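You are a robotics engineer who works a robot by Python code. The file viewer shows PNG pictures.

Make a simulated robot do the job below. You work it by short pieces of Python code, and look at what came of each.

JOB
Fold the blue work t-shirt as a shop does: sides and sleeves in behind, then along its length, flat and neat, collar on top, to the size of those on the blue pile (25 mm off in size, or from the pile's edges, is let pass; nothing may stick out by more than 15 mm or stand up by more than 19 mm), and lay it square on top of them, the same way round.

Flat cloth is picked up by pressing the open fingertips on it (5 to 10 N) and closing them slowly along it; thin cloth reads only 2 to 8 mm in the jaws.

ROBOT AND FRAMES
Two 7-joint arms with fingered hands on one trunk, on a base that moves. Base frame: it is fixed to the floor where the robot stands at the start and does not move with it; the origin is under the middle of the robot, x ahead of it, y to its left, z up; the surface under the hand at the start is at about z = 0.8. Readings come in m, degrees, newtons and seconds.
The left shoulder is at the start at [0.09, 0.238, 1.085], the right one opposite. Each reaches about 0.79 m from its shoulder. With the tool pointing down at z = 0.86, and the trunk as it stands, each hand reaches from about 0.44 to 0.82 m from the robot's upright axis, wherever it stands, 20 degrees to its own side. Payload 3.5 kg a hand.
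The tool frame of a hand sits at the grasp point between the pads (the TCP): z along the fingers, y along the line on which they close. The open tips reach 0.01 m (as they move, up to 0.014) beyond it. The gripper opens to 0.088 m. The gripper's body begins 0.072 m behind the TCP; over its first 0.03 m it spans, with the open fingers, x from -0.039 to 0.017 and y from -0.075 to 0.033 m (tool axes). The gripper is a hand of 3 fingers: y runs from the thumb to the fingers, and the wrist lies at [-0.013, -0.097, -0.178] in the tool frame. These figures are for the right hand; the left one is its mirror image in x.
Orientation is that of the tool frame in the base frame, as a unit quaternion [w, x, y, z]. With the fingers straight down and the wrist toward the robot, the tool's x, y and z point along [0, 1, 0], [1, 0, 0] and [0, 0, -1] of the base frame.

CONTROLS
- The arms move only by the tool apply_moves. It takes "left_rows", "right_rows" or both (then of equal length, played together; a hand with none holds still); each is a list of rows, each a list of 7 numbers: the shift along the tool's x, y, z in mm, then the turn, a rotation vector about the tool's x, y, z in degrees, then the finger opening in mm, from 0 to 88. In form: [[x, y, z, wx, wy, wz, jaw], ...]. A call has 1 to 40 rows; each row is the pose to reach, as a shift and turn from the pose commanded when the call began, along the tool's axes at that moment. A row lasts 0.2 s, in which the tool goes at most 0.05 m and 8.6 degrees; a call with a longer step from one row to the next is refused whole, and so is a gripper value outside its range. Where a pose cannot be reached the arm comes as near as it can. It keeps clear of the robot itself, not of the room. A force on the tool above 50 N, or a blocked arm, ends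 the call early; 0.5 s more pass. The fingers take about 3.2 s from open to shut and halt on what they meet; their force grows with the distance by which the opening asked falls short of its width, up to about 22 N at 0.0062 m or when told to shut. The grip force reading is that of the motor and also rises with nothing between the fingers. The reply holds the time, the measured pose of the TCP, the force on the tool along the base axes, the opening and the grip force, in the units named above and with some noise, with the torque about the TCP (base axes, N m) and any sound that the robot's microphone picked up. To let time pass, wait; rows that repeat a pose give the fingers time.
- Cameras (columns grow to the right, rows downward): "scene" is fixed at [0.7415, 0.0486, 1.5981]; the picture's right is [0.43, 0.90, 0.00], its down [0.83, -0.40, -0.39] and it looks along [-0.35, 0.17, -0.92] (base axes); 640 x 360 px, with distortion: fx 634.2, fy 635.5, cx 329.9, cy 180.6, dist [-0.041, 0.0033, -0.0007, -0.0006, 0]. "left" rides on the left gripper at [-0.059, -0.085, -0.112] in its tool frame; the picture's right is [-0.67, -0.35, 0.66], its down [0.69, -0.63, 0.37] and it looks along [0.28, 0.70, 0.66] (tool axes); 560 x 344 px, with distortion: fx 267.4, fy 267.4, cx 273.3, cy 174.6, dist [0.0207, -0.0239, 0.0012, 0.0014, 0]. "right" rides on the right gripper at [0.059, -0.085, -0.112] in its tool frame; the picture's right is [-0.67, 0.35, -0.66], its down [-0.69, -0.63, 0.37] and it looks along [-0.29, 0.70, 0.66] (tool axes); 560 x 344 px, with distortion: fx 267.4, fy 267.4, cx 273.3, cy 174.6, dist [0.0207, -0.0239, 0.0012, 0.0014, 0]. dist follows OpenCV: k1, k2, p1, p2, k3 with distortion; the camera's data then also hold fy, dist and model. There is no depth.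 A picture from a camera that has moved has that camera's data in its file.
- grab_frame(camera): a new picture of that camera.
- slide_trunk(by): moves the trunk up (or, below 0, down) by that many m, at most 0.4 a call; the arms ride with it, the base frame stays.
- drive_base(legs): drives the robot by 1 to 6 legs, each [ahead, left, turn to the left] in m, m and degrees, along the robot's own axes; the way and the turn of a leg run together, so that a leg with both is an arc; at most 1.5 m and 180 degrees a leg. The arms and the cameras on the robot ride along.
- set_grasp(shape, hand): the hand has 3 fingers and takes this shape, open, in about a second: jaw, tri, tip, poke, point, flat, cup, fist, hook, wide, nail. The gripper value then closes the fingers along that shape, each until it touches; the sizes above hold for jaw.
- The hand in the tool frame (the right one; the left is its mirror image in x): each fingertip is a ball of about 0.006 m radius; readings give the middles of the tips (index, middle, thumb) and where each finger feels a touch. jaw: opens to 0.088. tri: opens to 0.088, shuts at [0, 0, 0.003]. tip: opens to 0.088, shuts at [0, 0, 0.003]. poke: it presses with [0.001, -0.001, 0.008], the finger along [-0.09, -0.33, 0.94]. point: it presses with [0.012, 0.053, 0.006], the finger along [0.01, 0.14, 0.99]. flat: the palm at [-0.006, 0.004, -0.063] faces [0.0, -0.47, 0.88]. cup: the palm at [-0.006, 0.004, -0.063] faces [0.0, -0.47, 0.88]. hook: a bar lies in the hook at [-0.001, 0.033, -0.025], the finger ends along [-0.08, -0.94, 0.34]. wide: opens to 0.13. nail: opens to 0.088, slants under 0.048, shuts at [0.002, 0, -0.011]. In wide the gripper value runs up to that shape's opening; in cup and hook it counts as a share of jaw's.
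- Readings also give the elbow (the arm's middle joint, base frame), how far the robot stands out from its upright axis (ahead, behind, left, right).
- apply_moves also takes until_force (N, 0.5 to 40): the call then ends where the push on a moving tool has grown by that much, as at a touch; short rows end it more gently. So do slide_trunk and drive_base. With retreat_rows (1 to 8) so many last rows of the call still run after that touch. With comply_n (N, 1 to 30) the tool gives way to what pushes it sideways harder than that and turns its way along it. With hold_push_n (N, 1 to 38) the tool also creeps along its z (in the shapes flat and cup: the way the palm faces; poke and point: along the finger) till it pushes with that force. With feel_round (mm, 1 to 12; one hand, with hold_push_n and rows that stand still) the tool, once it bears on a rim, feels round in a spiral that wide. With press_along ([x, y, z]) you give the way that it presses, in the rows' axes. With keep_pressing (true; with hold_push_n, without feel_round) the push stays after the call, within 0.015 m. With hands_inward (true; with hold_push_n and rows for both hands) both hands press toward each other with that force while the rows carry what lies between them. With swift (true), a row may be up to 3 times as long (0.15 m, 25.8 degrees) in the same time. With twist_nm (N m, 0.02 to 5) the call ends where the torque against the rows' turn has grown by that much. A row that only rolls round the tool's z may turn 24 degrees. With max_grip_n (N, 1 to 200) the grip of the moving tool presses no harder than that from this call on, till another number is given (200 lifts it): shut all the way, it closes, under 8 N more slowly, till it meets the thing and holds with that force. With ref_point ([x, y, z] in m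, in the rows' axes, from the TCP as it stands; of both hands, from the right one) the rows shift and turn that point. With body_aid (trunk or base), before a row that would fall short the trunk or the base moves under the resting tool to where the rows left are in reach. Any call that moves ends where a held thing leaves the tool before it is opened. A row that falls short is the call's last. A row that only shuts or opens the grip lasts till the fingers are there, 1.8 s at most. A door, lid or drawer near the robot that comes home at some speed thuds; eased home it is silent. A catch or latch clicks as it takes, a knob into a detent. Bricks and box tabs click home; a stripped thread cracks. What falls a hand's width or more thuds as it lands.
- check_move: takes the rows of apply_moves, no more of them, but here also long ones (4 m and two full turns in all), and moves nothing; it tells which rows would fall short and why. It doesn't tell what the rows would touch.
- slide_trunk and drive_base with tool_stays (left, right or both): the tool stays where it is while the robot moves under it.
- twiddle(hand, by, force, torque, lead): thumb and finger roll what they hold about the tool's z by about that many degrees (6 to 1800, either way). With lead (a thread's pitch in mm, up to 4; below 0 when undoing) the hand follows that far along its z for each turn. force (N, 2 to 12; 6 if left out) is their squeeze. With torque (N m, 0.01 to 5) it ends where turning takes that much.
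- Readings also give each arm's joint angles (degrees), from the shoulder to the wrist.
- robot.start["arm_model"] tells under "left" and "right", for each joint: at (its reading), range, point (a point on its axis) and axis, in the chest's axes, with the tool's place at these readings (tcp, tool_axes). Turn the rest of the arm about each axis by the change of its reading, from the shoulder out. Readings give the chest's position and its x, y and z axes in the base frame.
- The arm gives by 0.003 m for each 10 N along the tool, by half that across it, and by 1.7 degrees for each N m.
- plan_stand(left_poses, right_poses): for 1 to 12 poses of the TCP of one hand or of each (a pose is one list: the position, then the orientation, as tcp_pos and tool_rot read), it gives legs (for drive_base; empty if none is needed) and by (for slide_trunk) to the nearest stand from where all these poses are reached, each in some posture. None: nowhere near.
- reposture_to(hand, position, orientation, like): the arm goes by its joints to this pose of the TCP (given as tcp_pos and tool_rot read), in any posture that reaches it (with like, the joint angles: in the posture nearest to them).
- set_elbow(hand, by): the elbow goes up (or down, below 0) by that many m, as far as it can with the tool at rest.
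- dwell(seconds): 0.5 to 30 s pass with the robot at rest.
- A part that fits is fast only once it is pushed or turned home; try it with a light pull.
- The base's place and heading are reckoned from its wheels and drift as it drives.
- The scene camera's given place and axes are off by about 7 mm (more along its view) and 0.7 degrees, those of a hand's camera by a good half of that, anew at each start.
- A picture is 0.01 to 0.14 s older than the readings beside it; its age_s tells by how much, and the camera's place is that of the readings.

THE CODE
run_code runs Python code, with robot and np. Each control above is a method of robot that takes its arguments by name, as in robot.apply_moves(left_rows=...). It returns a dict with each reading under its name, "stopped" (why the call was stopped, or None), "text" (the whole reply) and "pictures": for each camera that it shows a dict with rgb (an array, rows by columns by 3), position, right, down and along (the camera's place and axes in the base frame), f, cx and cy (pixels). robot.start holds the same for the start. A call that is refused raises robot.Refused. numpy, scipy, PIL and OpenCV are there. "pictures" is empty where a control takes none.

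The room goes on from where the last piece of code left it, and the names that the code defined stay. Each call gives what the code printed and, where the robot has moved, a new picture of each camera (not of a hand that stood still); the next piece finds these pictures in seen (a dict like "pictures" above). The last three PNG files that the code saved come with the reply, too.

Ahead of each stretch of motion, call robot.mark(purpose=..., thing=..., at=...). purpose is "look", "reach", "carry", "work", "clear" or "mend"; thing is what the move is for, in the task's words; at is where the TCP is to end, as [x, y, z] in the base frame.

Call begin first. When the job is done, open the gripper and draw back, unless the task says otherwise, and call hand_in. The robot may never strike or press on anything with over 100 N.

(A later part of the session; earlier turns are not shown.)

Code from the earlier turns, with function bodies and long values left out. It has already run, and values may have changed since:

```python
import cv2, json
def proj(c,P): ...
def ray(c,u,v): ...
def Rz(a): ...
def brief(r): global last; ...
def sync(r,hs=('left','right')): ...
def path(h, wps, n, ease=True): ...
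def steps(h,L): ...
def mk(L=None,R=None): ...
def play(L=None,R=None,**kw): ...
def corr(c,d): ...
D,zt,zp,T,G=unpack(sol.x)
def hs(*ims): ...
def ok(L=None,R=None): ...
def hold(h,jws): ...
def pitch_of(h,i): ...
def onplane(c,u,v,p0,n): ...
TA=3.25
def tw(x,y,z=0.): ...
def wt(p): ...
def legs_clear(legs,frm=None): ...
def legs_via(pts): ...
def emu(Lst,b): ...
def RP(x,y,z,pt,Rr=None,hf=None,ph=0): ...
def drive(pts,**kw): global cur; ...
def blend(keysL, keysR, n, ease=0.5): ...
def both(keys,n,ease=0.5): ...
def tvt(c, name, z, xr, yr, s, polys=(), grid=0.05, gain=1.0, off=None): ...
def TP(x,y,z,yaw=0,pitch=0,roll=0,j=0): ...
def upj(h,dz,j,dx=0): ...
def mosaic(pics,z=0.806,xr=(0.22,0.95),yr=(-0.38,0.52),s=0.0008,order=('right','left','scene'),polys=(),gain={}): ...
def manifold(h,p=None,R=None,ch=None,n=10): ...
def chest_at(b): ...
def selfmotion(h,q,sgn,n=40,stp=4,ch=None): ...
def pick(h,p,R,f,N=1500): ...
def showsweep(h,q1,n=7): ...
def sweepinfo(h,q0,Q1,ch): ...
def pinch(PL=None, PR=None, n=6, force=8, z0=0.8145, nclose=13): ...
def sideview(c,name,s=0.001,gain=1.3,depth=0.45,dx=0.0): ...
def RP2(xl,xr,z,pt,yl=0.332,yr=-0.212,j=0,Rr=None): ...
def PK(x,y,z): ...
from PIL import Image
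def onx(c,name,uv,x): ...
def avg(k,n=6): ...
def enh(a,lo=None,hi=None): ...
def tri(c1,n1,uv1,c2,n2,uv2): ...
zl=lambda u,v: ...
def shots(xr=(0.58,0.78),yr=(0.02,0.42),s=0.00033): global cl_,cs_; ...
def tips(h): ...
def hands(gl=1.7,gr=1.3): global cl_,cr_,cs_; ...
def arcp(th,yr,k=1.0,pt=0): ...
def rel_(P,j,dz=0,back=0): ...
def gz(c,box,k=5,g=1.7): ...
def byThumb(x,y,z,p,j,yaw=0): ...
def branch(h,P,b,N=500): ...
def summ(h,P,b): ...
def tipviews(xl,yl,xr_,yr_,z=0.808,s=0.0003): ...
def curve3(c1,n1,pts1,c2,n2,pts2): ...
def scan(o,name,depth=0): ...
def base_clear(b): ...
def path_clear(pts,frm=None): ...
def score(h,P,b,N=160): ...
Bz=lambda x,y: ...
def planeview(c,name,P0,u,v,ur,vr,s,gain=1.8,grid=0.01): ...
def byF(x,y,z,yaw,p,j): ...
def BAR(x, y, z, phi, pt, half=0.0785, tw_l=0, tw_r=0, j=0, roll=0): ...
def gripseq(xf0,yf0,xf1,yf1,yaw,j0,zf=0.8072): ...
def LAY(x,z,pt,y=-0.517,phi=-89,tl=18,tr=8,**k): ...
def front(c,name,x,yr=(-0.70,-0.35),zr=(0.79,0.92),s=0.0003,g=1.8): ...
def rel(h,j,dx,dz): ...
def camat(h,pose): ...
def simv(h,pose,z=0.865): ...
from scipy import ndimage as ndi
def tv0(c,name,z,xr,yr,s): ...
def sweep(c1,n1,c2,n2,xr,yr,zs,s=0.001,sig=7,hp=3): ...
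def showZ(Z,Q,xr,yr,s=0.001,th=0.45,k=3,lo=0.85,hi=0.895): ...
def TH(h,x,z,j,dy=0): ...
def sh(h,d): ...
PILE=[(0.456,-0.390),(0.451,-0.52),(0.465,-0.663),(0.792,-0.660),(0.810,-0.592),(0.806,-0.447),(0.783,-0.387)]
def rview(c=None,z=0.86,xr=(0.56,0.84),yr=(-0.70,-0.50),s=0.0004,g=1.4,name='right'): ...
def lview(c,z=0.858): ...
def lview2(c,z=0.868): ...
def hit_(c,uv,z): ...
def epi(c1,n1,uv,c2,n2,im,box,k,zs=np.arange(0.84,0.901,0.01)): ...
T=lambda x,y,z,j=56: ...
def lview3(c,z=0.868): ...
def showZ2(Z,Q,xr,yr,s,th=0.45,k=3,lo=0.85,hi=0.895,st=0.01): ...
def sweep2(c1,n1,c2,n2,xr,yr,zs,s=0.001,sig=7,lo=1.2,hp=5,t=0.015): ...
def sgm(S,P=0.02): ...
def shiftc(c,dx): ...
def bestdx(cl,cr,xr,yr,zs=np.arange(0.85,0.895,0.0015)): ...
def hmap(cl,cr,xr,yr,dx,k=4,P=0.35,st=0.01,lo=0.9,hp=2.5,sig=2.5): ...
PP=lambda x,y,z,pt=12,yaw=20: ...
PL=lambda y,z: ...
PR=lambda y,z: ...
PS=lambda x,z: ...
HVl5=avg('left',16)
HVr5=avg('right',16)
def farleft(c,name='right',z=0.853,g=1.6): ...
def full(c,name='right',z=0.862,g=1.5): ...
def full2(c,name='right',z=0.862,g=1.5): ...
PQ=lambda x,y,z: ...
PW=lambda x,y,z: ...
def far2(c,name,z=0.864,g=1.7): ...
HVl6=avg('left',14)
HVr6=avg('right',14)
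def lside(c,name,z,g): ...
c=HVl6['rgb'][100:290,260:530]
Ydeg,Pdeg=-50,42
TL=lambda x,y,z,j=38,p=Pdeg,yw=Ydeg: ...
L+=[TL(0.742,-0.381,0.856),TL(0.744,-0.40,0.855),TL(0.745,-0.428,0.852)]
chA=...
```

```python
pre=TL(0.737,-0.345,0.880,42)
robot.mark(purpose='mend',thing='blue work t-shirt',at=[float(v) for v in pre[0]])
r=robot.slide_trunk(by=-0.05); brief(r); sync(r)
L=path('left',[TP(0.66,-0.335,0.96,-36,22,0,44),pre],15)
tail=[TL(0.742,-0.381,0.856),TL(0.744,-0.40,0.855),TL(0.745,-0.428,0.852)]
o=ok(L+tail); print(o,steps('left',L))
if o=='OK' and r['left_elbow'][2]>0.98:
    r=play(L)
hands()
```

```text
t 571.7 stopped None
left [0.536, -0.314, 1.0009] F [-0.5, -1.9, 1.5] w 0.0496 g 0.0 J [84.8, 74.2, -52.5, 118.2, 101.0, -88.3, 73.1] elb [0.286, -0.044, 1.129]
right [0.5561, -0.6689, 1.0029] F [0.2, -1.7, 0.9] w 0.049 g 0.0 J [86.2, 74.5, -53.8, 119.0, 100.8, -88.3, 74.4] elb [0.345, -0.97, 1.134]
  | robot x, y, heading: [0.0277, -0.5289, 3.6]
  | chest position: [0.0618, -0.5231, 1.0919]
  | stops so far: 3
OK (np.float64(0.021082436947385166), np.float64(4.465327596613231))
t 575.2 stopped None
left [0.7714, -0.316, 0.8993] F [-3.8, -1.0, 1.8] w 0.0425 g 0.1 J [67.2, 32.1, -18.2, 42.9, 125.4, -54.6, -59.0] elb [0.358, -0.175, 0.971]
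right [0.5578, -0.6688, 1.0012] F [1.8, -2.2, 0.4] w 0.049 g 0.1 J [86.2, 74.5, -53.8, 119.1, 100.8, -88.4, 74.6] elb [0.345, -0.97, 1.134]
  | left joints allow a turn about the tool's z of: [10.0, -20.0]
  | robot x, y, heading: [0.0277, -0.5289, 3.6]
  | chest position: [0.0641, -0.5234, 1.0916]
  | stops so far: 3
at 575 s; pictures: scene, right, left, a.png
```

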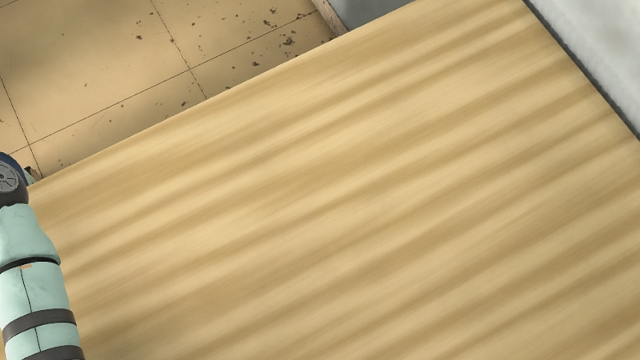

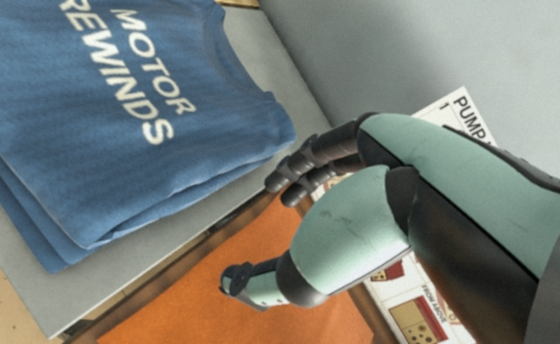

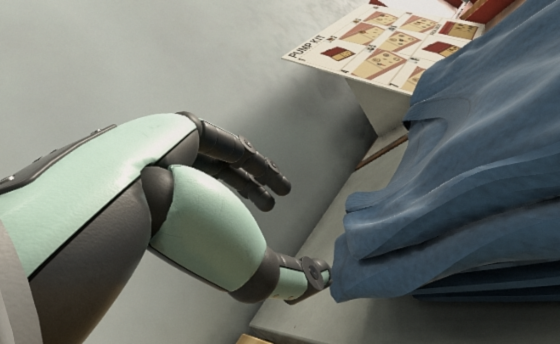

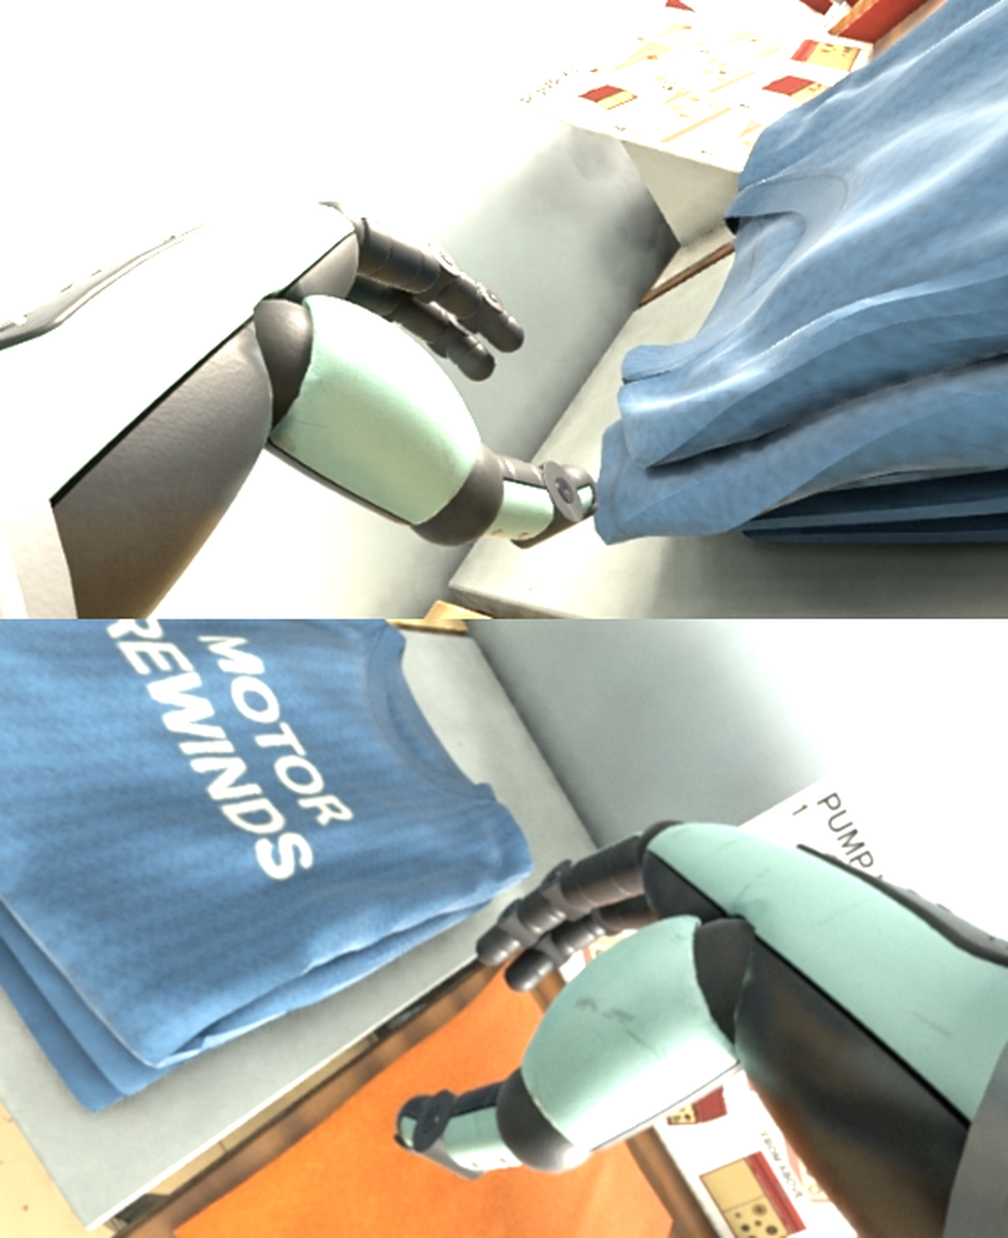

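```python
SV1=avg('left',10); cl_=SV1; print(wt(SV1['position']),wt(HVl6['position']))
Image.fromarray(gz(SV1,(310,170,560,330),6,2.3)).save('/tmp/a.png')
Image.fromarray(gz(HVl6,(265,110,385,220),10,2.0)).save('/tmp/b.png')
def sidev(c,name,y,xr=(0.58,0.83),zr=(0.81,0.90),s=0.00017,g=2.2):
    cc=corr(c,D[name]); xs=np.arange(xr[1],xr[0],-s); zs=np.arange(zr[1],zr[0],-s)
    X,Z=np.meshgrid(xs,zs); P=np.c_[X.ravel(),np.full(X.size,y),Z.ravel()]@Rz(TA).T
    uv=np.asarray(proj(cc,P)).reshape(len(zs),len(xs),2).astype(np.float32)
    im=cv2.remap(np.clip(c['rgb']*g,0,255).astype(np.uint8),uv[...,0],uv[...,1],cv2.INTER_CUBIC)
    for x in np.arange(np.ceil(xr[0]/0.02)*0.02,xr[1],0.02):
        u=int((xr[1]-x)/s); cv2.line(im,(u,0),(u,8),(255,0,0),1); cv2.putText(im,'%.2f'%x,(u-18,20),0,0.4,(255,0,0),1)
    for z in np.arange(np.ceil(zr[0]/0.01)*0.01,zr[1],0.01):
        v=int((zr[1]-z)/s)
        for u in range(0,im.shape[1],30): cv2.line(im,(u,v),(u+5,v),(255,255,0),1)
        cv2.putText(im,'%.2f'%z,(2,v-2),0,0.4,(255,0,0),1)
    return im
Image.fromarray(np.vstack([sidev(SV1,'left',-0.366),sidev(SV1,'left',-0.383)])).save('/tmp/c.png')
```

```text
[ 0.61827296 -0.29142032  0.9257    ] [ 0.42188002 -0.37391894  1.163     ]
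at 575 s; pictures: a.png, b.png, c.png
```

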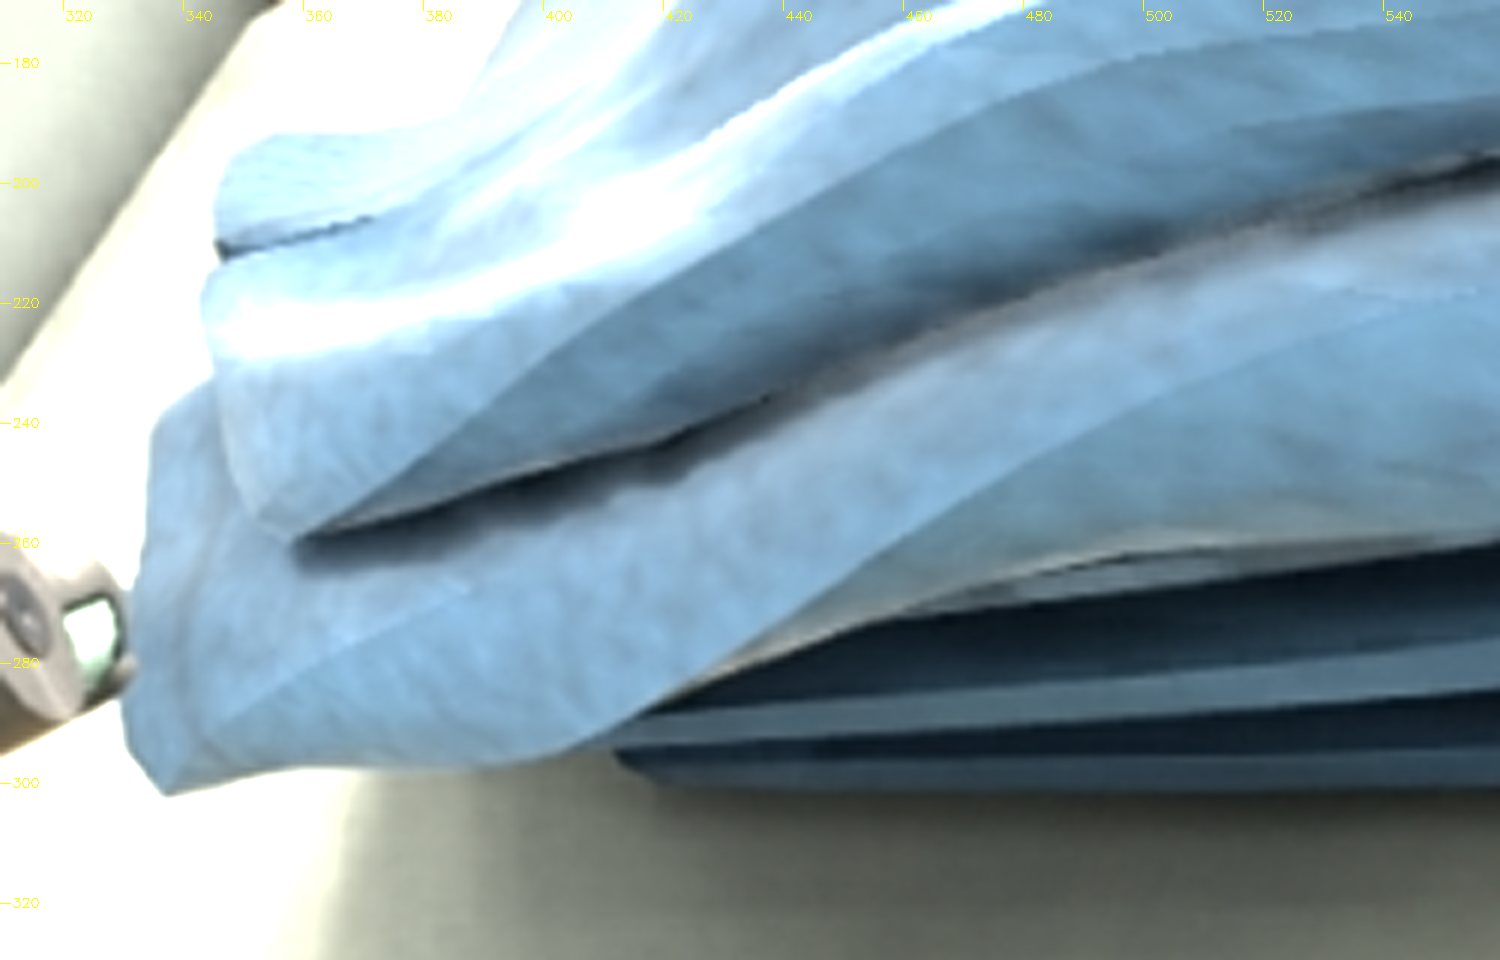

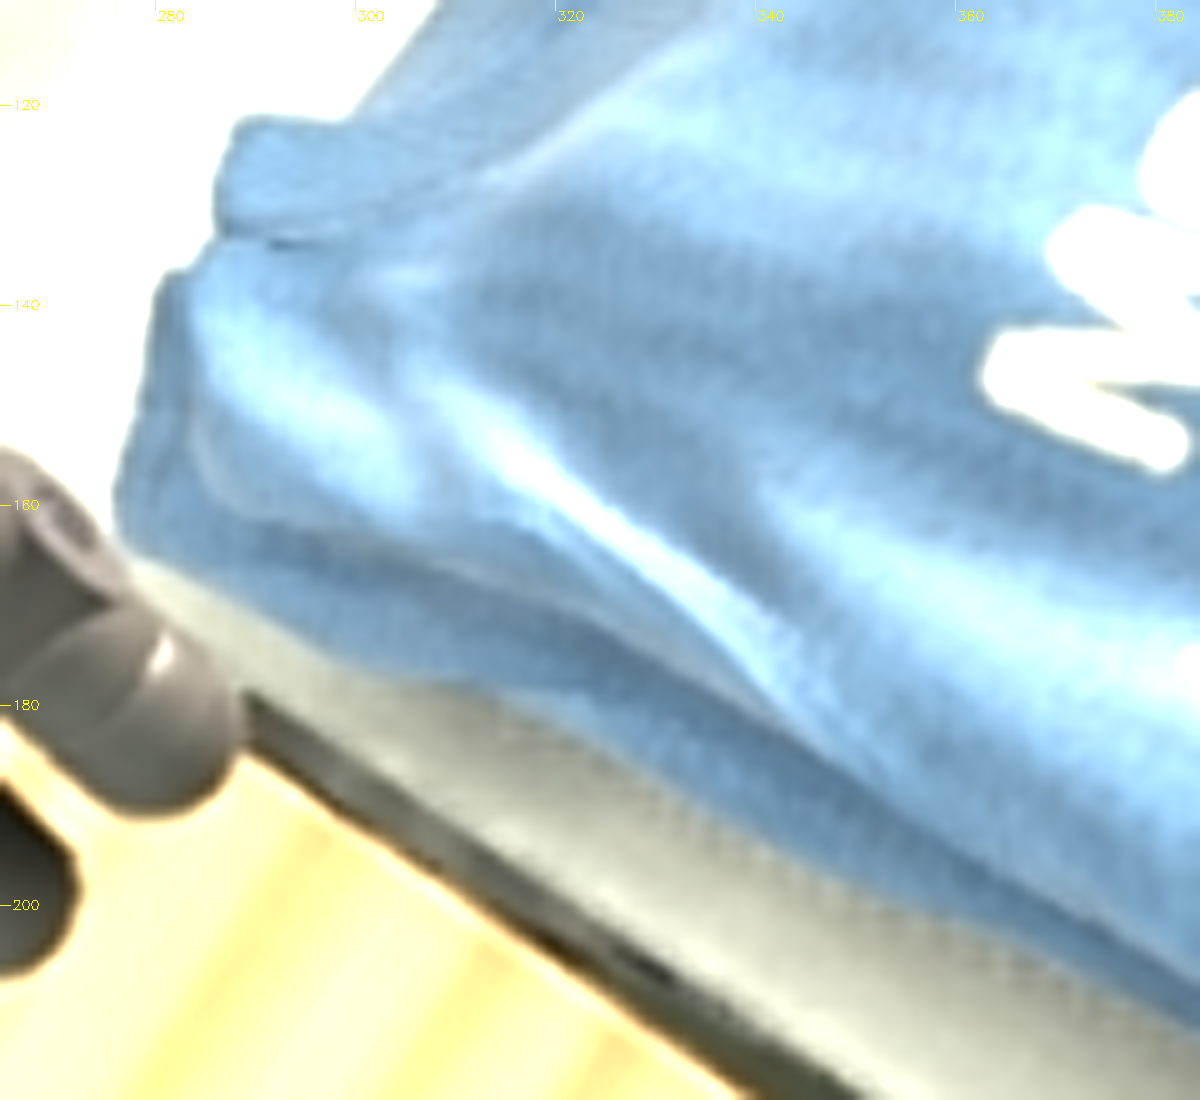

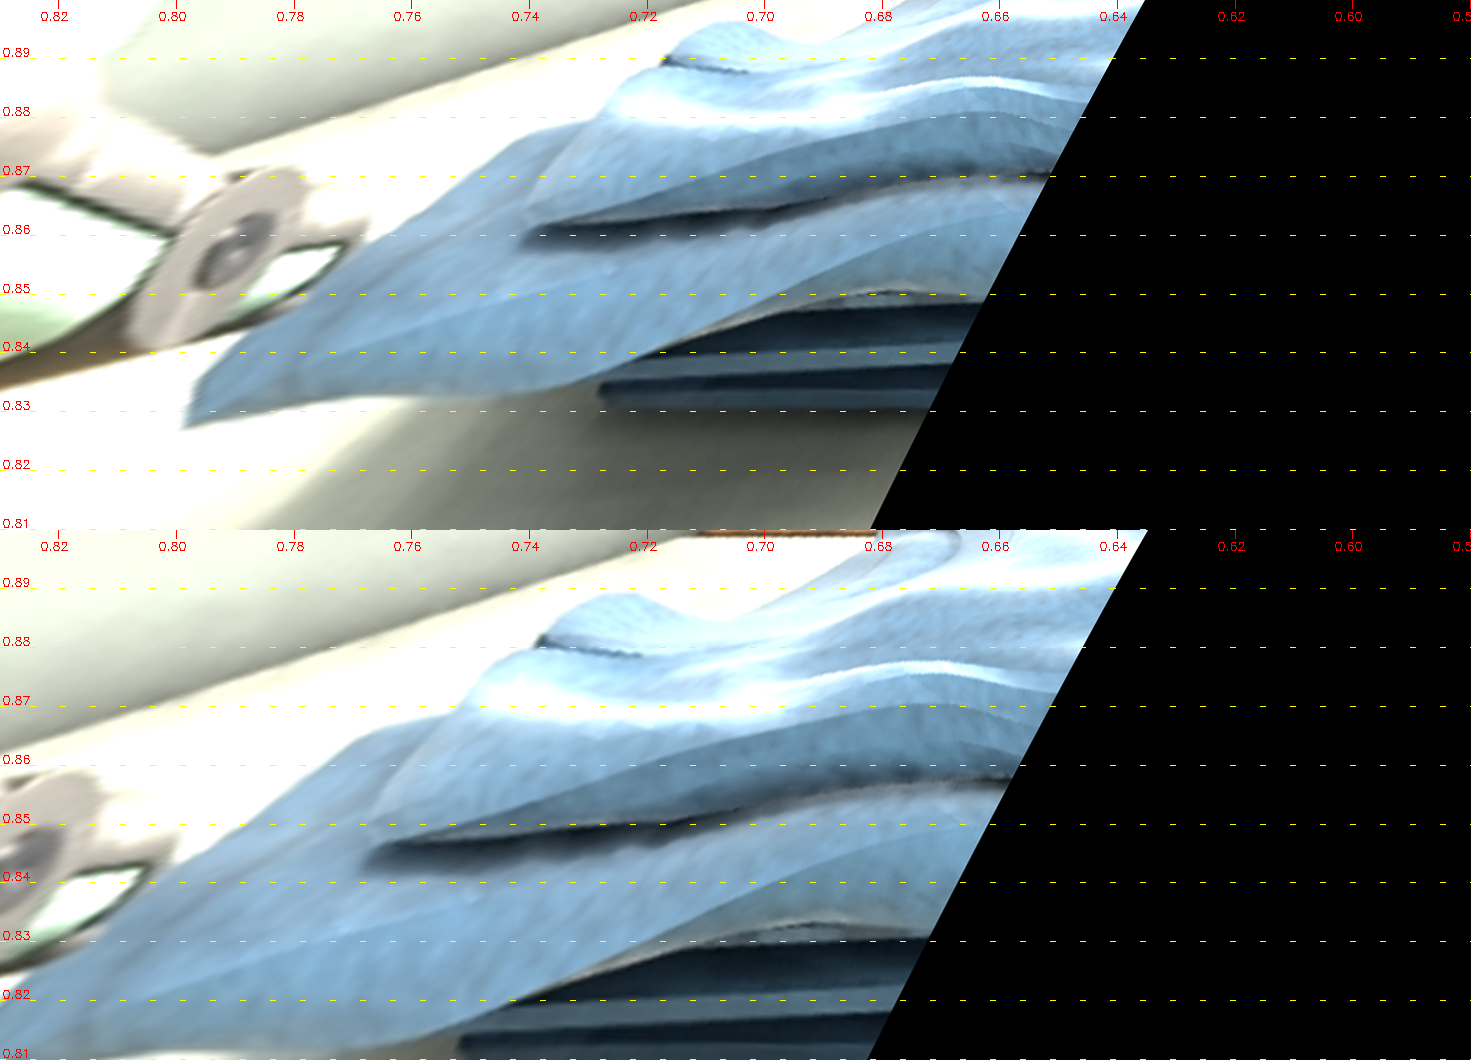

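```python
for n,a,b in [('hem corner',(337,302),(277.5,164)),('hem fold top',(330,288),(275.5,158)),('shoulder corner',(358,259),(289,161)),('neck seam',(346,211),(286,133)),('neck tip',(352,193),(288,122)),('flap tip',(336,239),(281,137)),('bulge',(400,296),(300,177))]:
    print(n,tri(SV1,'left',a,HVl6,'left',b))
S=sweep2(SV1,'left',HVl6,'left',(0.64,0.81),(-0.45,-0.35),np.arange(0.825,0.885,0.001),sig=3,lo=1.1,hp=3,t=0.01)
zs=np.arange(0.825,0.885,0.001); I=sgm(S,0.35); Zs=zs[I]; Qs=ndi.gaussian_filter(np.take_along_axis(S,I[None],0)[0],3)
Image.fromarray(showZ2(Zs,Qs,(0.64,0.81),(-0.45,-0.35),0.001,th=0.15,k=7,lo=0.83,hi=0.88,st=0.005)).save('/tmp/a.png')
```

```text
hem corner (array([ 0.7973, -0.3644,  0.8298]), np.float64(0.0032))
hem fold top (array([ 0.8052, -0.3719,  0.8351]), np.float64(0.0031))
shoulder corner (array([ 0.7566, -0.3785,  0.8508]), np.float64(0.0022))
neck seam (array([ 0.7832, -0.4179,  0.8643]), np.float64(0.0019))
neck tip (array([ 0.7863, -0.4364,  0.8686]), np.float64(0.0058))
flap tip (array([ 0.8088, -0.4098,  0.8484]), np.float64(0.0015))
bulge (array([ 0.7324, -0.3652,  0.8342]), np.float64(0.0044))
at 575 s; pictures: a.png
```

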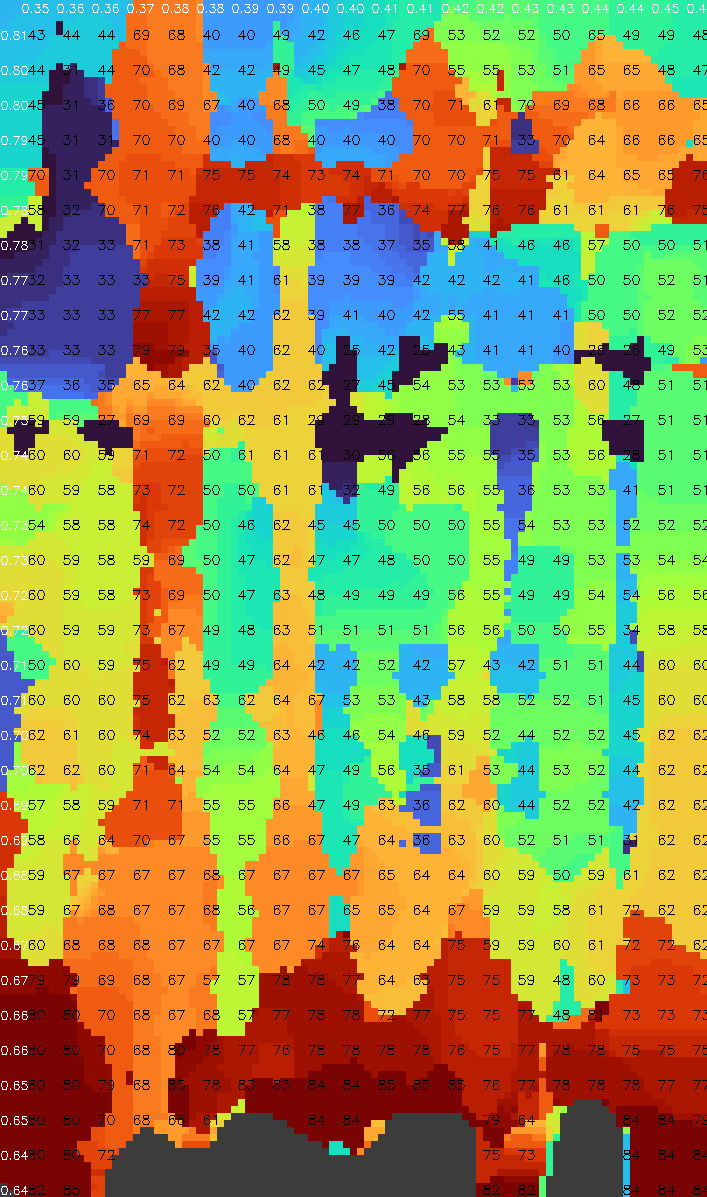

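```python
seq=[(0.739,-0.349,0.874,42),(0.741,-0.355,0.864,41),(0.743,-0.361,0.855,40),(0.744,-0.367,0.849,40),(0.745,-0.374,0.8465,40),(0.746,-0.381,0.8468,40),(0.747,-0.388,0.8485,40),(0.748,-0.395,0.8505,40),(0.748,-0.400,0.852,40)]
L=[TL(*s) for s in seq]
o=ok(L); print(o)
robot.mark(purpose='mend',thing='blue work t-shirt',at=[float(v) for v in L[-1][0]])
if o=='OK': r=play(L)
hands(2.0,1.3); print(tips('left')); SV2=cl_
Image.fromarray(gz(cl_,(260,150,560,344),5,2.3)).save('/tmp/b.png')
```

```text
OK
t 578.0 stopped None
left [0.7842, -0.3694, 0.8711] F [-1.7, -1.0, 1.7] w 0.0401 g 0.0 J [70.2, 24.8, -18.9, 35.9, 123.7, -50.0, -65.4] elb [0.372, -0.215, 0.967]
right [0.5577, -0.6688, 1.0012] F [1.0, -1.8, -0.2] w 0.049 g 0.1 J [86.5, 74.7, -53.7, 119.1, 101.2, -88.6, 74.6] elb [0.346, -0.97, 1.133]
  | left joints allow a turn about the tool's z of: [0.0, -20.0]
  | robot x, y, heading: [0.0278, -0.5289, 3.6]
  | chest position: [0.0648, -0.5233, 1.0897]
  | stops so far: 3
[array([[ 0.76884246, -0.43230655,  0.88675008]]), array([[ 0.7805043 , -0.42364659,  0.88698813]]), array([[ 0.74857322, -0.40068314,  0.85280296]])]
at 578 s; pictures: scene, left, a.png, b.png
```

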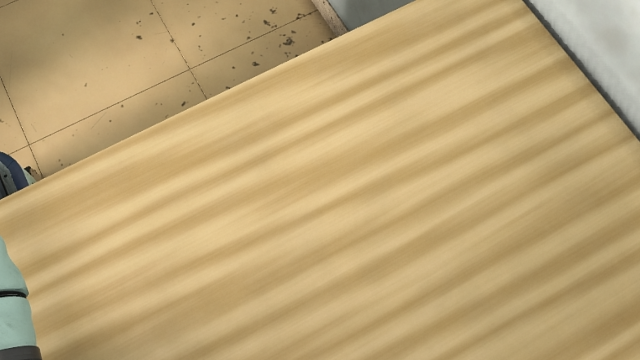

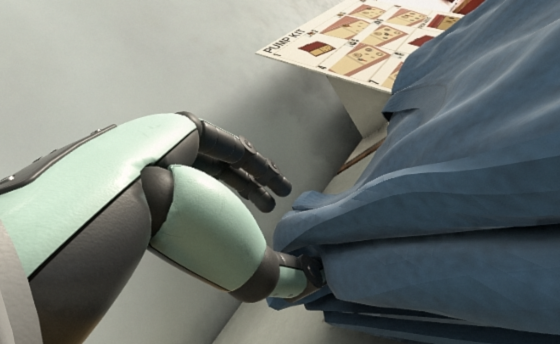

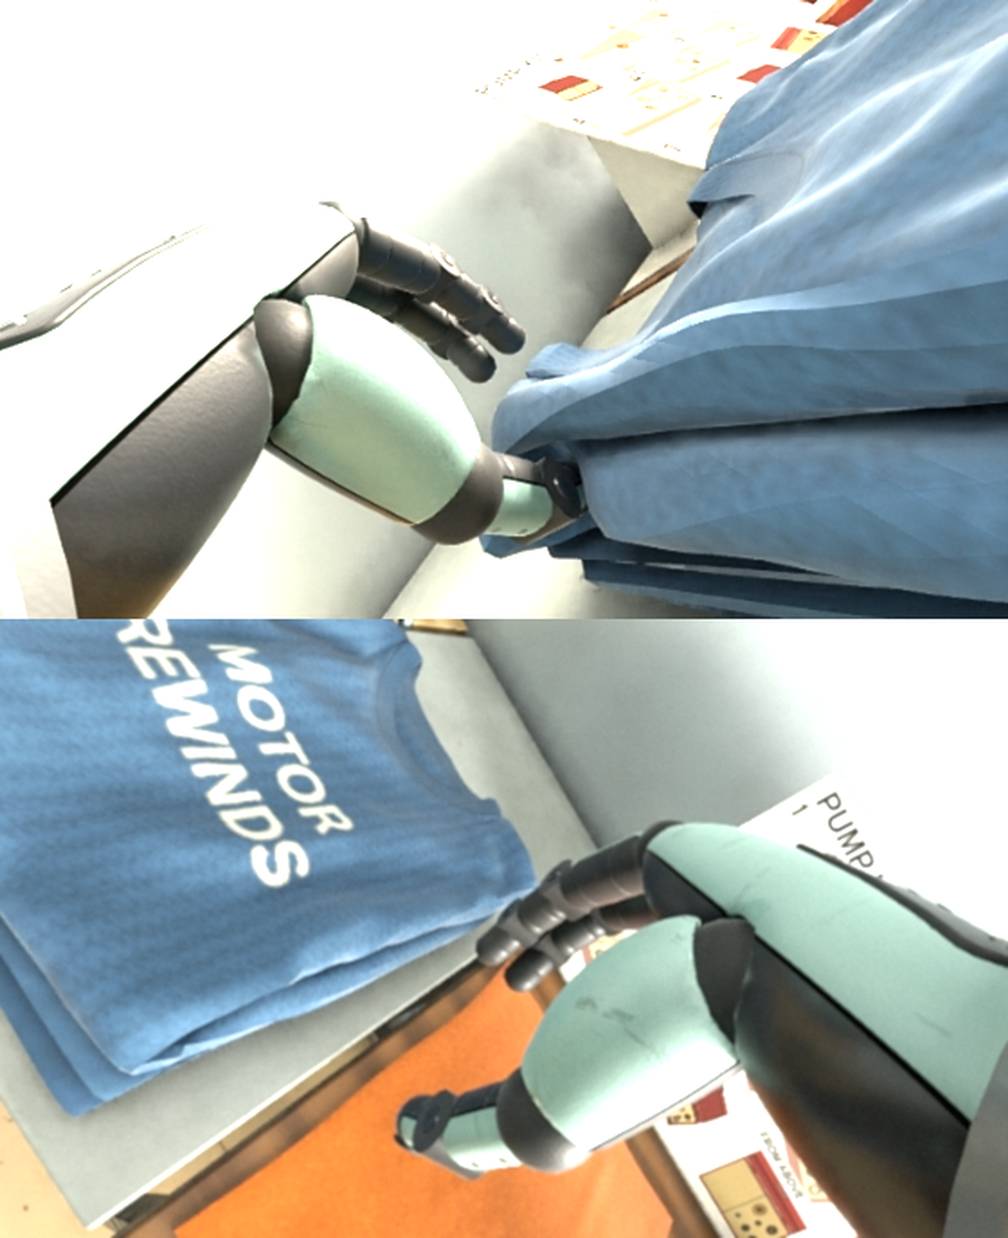

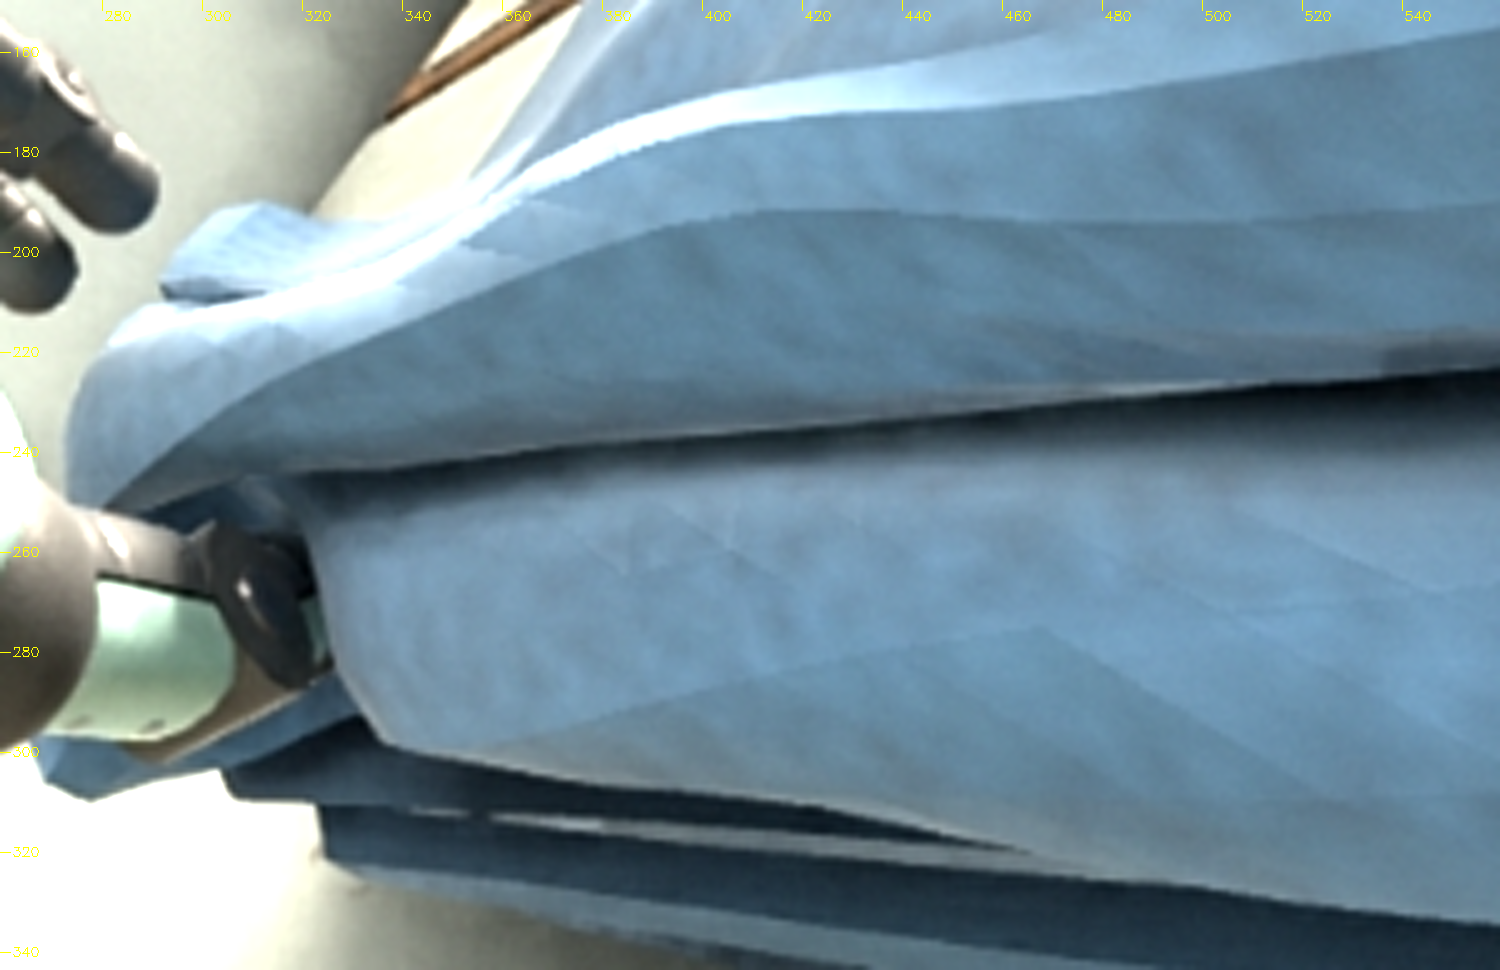

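```python
cc=corr(SV2,D['left']); print(wt(cc['position']))
for n,p in [('hem corner',(0.7973,-0.3644,0.8298)),('hem fold top',(0.8052,-0.3719,0.8351)),('shoulder corner',(0.7566,-0.3785,0.8508)),('neck seam',(0.7832,-0.4179,0.8643)),('flap tip',(0.8088,-0.4098,0.8484)),('bulge',(0.7324,-0.3652,0.8342)),('pile corner',(0.783,-0.387,0.832))]:
    print(n,np.round(proj(cc,tw(*p)[None]),1))
def alongray(c,name,uv,ys):
    c=corr(c,D[name]); d=wt(ray(c,*uv)); o=wt(c['position'])
    return [tuple(np.round(o+d*(y-o[1])/d[1],3)) for y in ys]
for n,uv in [('hem corner',(277,310)),('flap low',(336,298)),('flap low2',(460,320)),('flap crease',(466,275)),('gap',(400,240)),('pile corner',(304,305))]:
    print(n,[tuple(map(float,p)) for p in alongray(SV2,'left',uv,(-0.365,-0.372,-0.38,-0.39))])
Image.fromarray(np.vstack([sidev(SV2,'left',-0.372),sidev(SV2,'left',-0.385)])).save('/tmp/c.png')
```

```text
[ 0.63118933 -0.34409413  0.90051239]
hem corner [[267.  350.6]]
hem fold top [[263.1 330.3]]
shoulder corner [[285.3 305.4]]
neck seam [[286.  234.1]]
flap tip [[279.9 265.6]]
bulge [[326.9 370.9]]
pile corner [[297.1 313.6]]
hem corner [(0.718, -0.365, 0.868), (0.747, -0.372, 0.857), (0.78, -0.38, 0.844), (0.821, -0.39, 0.828)]
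flap low [(0.679, -0.365, 0.874), (0.695, -0.372, 0.865), (0.714, -0.38, 0.854), (0.736, -0.39, 0.842)]
flap low2 [(0.657, -0.365, 0.87), (0.666, -0.372, 0.86), (0.676, -0.38, 0.848), (0.688, -0.39, 0.833)]
flap crease [(0.651, -0.365, 0.878), (0.658, -0.372, 0.87), (0.665, -0.38, 0.861), (0.675, -0.39, 0.85)]
gap [(0.654, -0.365, 0.884), (0.662, -0.372, 0.878), (0.671, -0.38, 0.872), (0.682, -0.39, 0.864)]
pile corner [(0.696, -0.365, 0.871), (0.717, -0.372, 0.861), (0.742, -0.38, 0.85), (0.773, -0.39, 0.836)]
at 578 s; pictures: c.png
```

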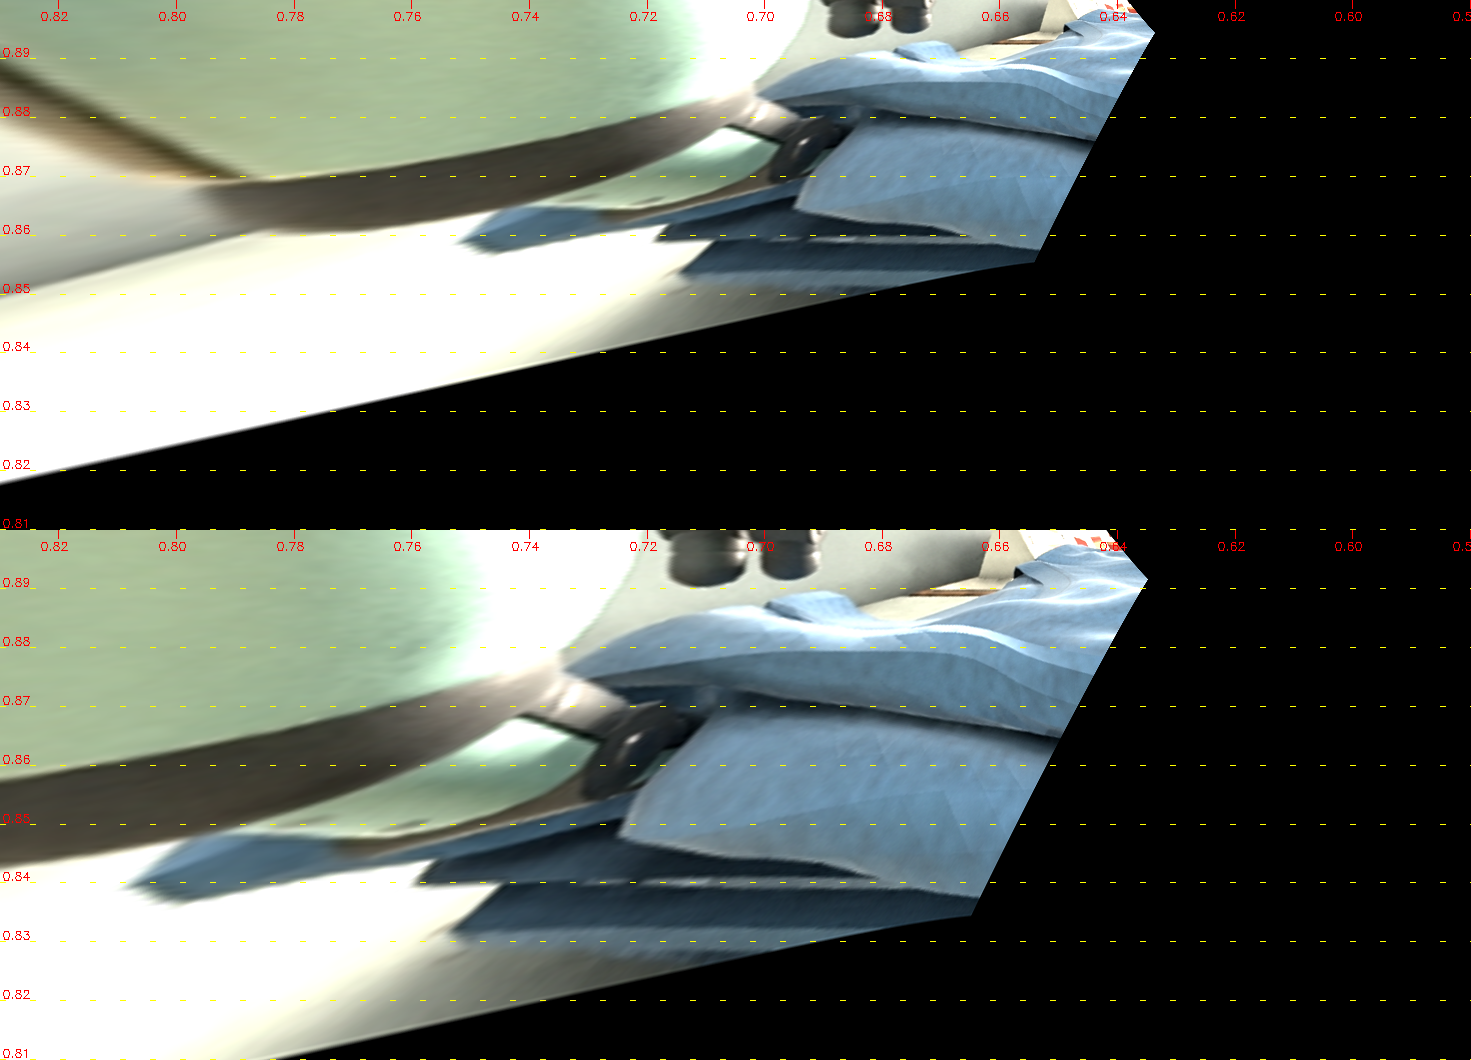

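```python
seq=[(0.748,-0.399,0.856,40),(0.747,-0.399,0.861,40),(0.746,-0.401,0.865,40),(0.745,-0.406,0.868,40),(0.744,-0.412,0.869,40)]
L=[TL(*s) for s in seq]
o=ok(L); print(o)
robot.mark(purpose='mend',thing='blue work t-shirt',at=[float(v) for v in L[-1][0]])
if o=='OK': r=play(L)
hands(2.0,1.3); print(tips('left')); SV3=cl_
Image.fromarray(gz(cl_,(240,150,540,344),5,2.5)).save('/tmp/b.png')
Image.fromarray(np.vstack([sidev(SV3,'left',-0.372),sidev(SV3,'left',-0.385)])).save('/tmp/c.png')
```

```text
OK
t 579.5 stopped None
left [0.7808, -0.3812, 0.8881] F [-2.9, -0.7, 3.5] w 0.0401 g 0.1 J [69.2, 26.3, -21.6, 42.7, 120.2, -46.8, -59.0] elb [0.369, -0.207, 0.965]
right [0.5577, -0.6688, 1.0012] F [1.0, -1.9, -0.2] w 0.049 g 0.0 J [86.5, 74.6, -53.7, 119.1, 101.2, -88.6, 74.6] elb [0.346, -0.97, 1.133]
  | left joints allow a turn about the tool's z of: [10.0, -20.0]
  | robot x, y, heading: [0.0277, -0.5289, 3.6]
  | chest position: [0.0647, -0.5233, 1.0897]
  | stops so far: 3
[array([[ 0.76484246, -0.44430655,  0.90375008]]), array([[ 0.7765043 , -0.43564659,  0.90398813]]), array([[ 0.7437464 , -0.41216449,  0.86829386]])]
at 580 s; pictures: scene, left, a.png, b.png, c.png
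```

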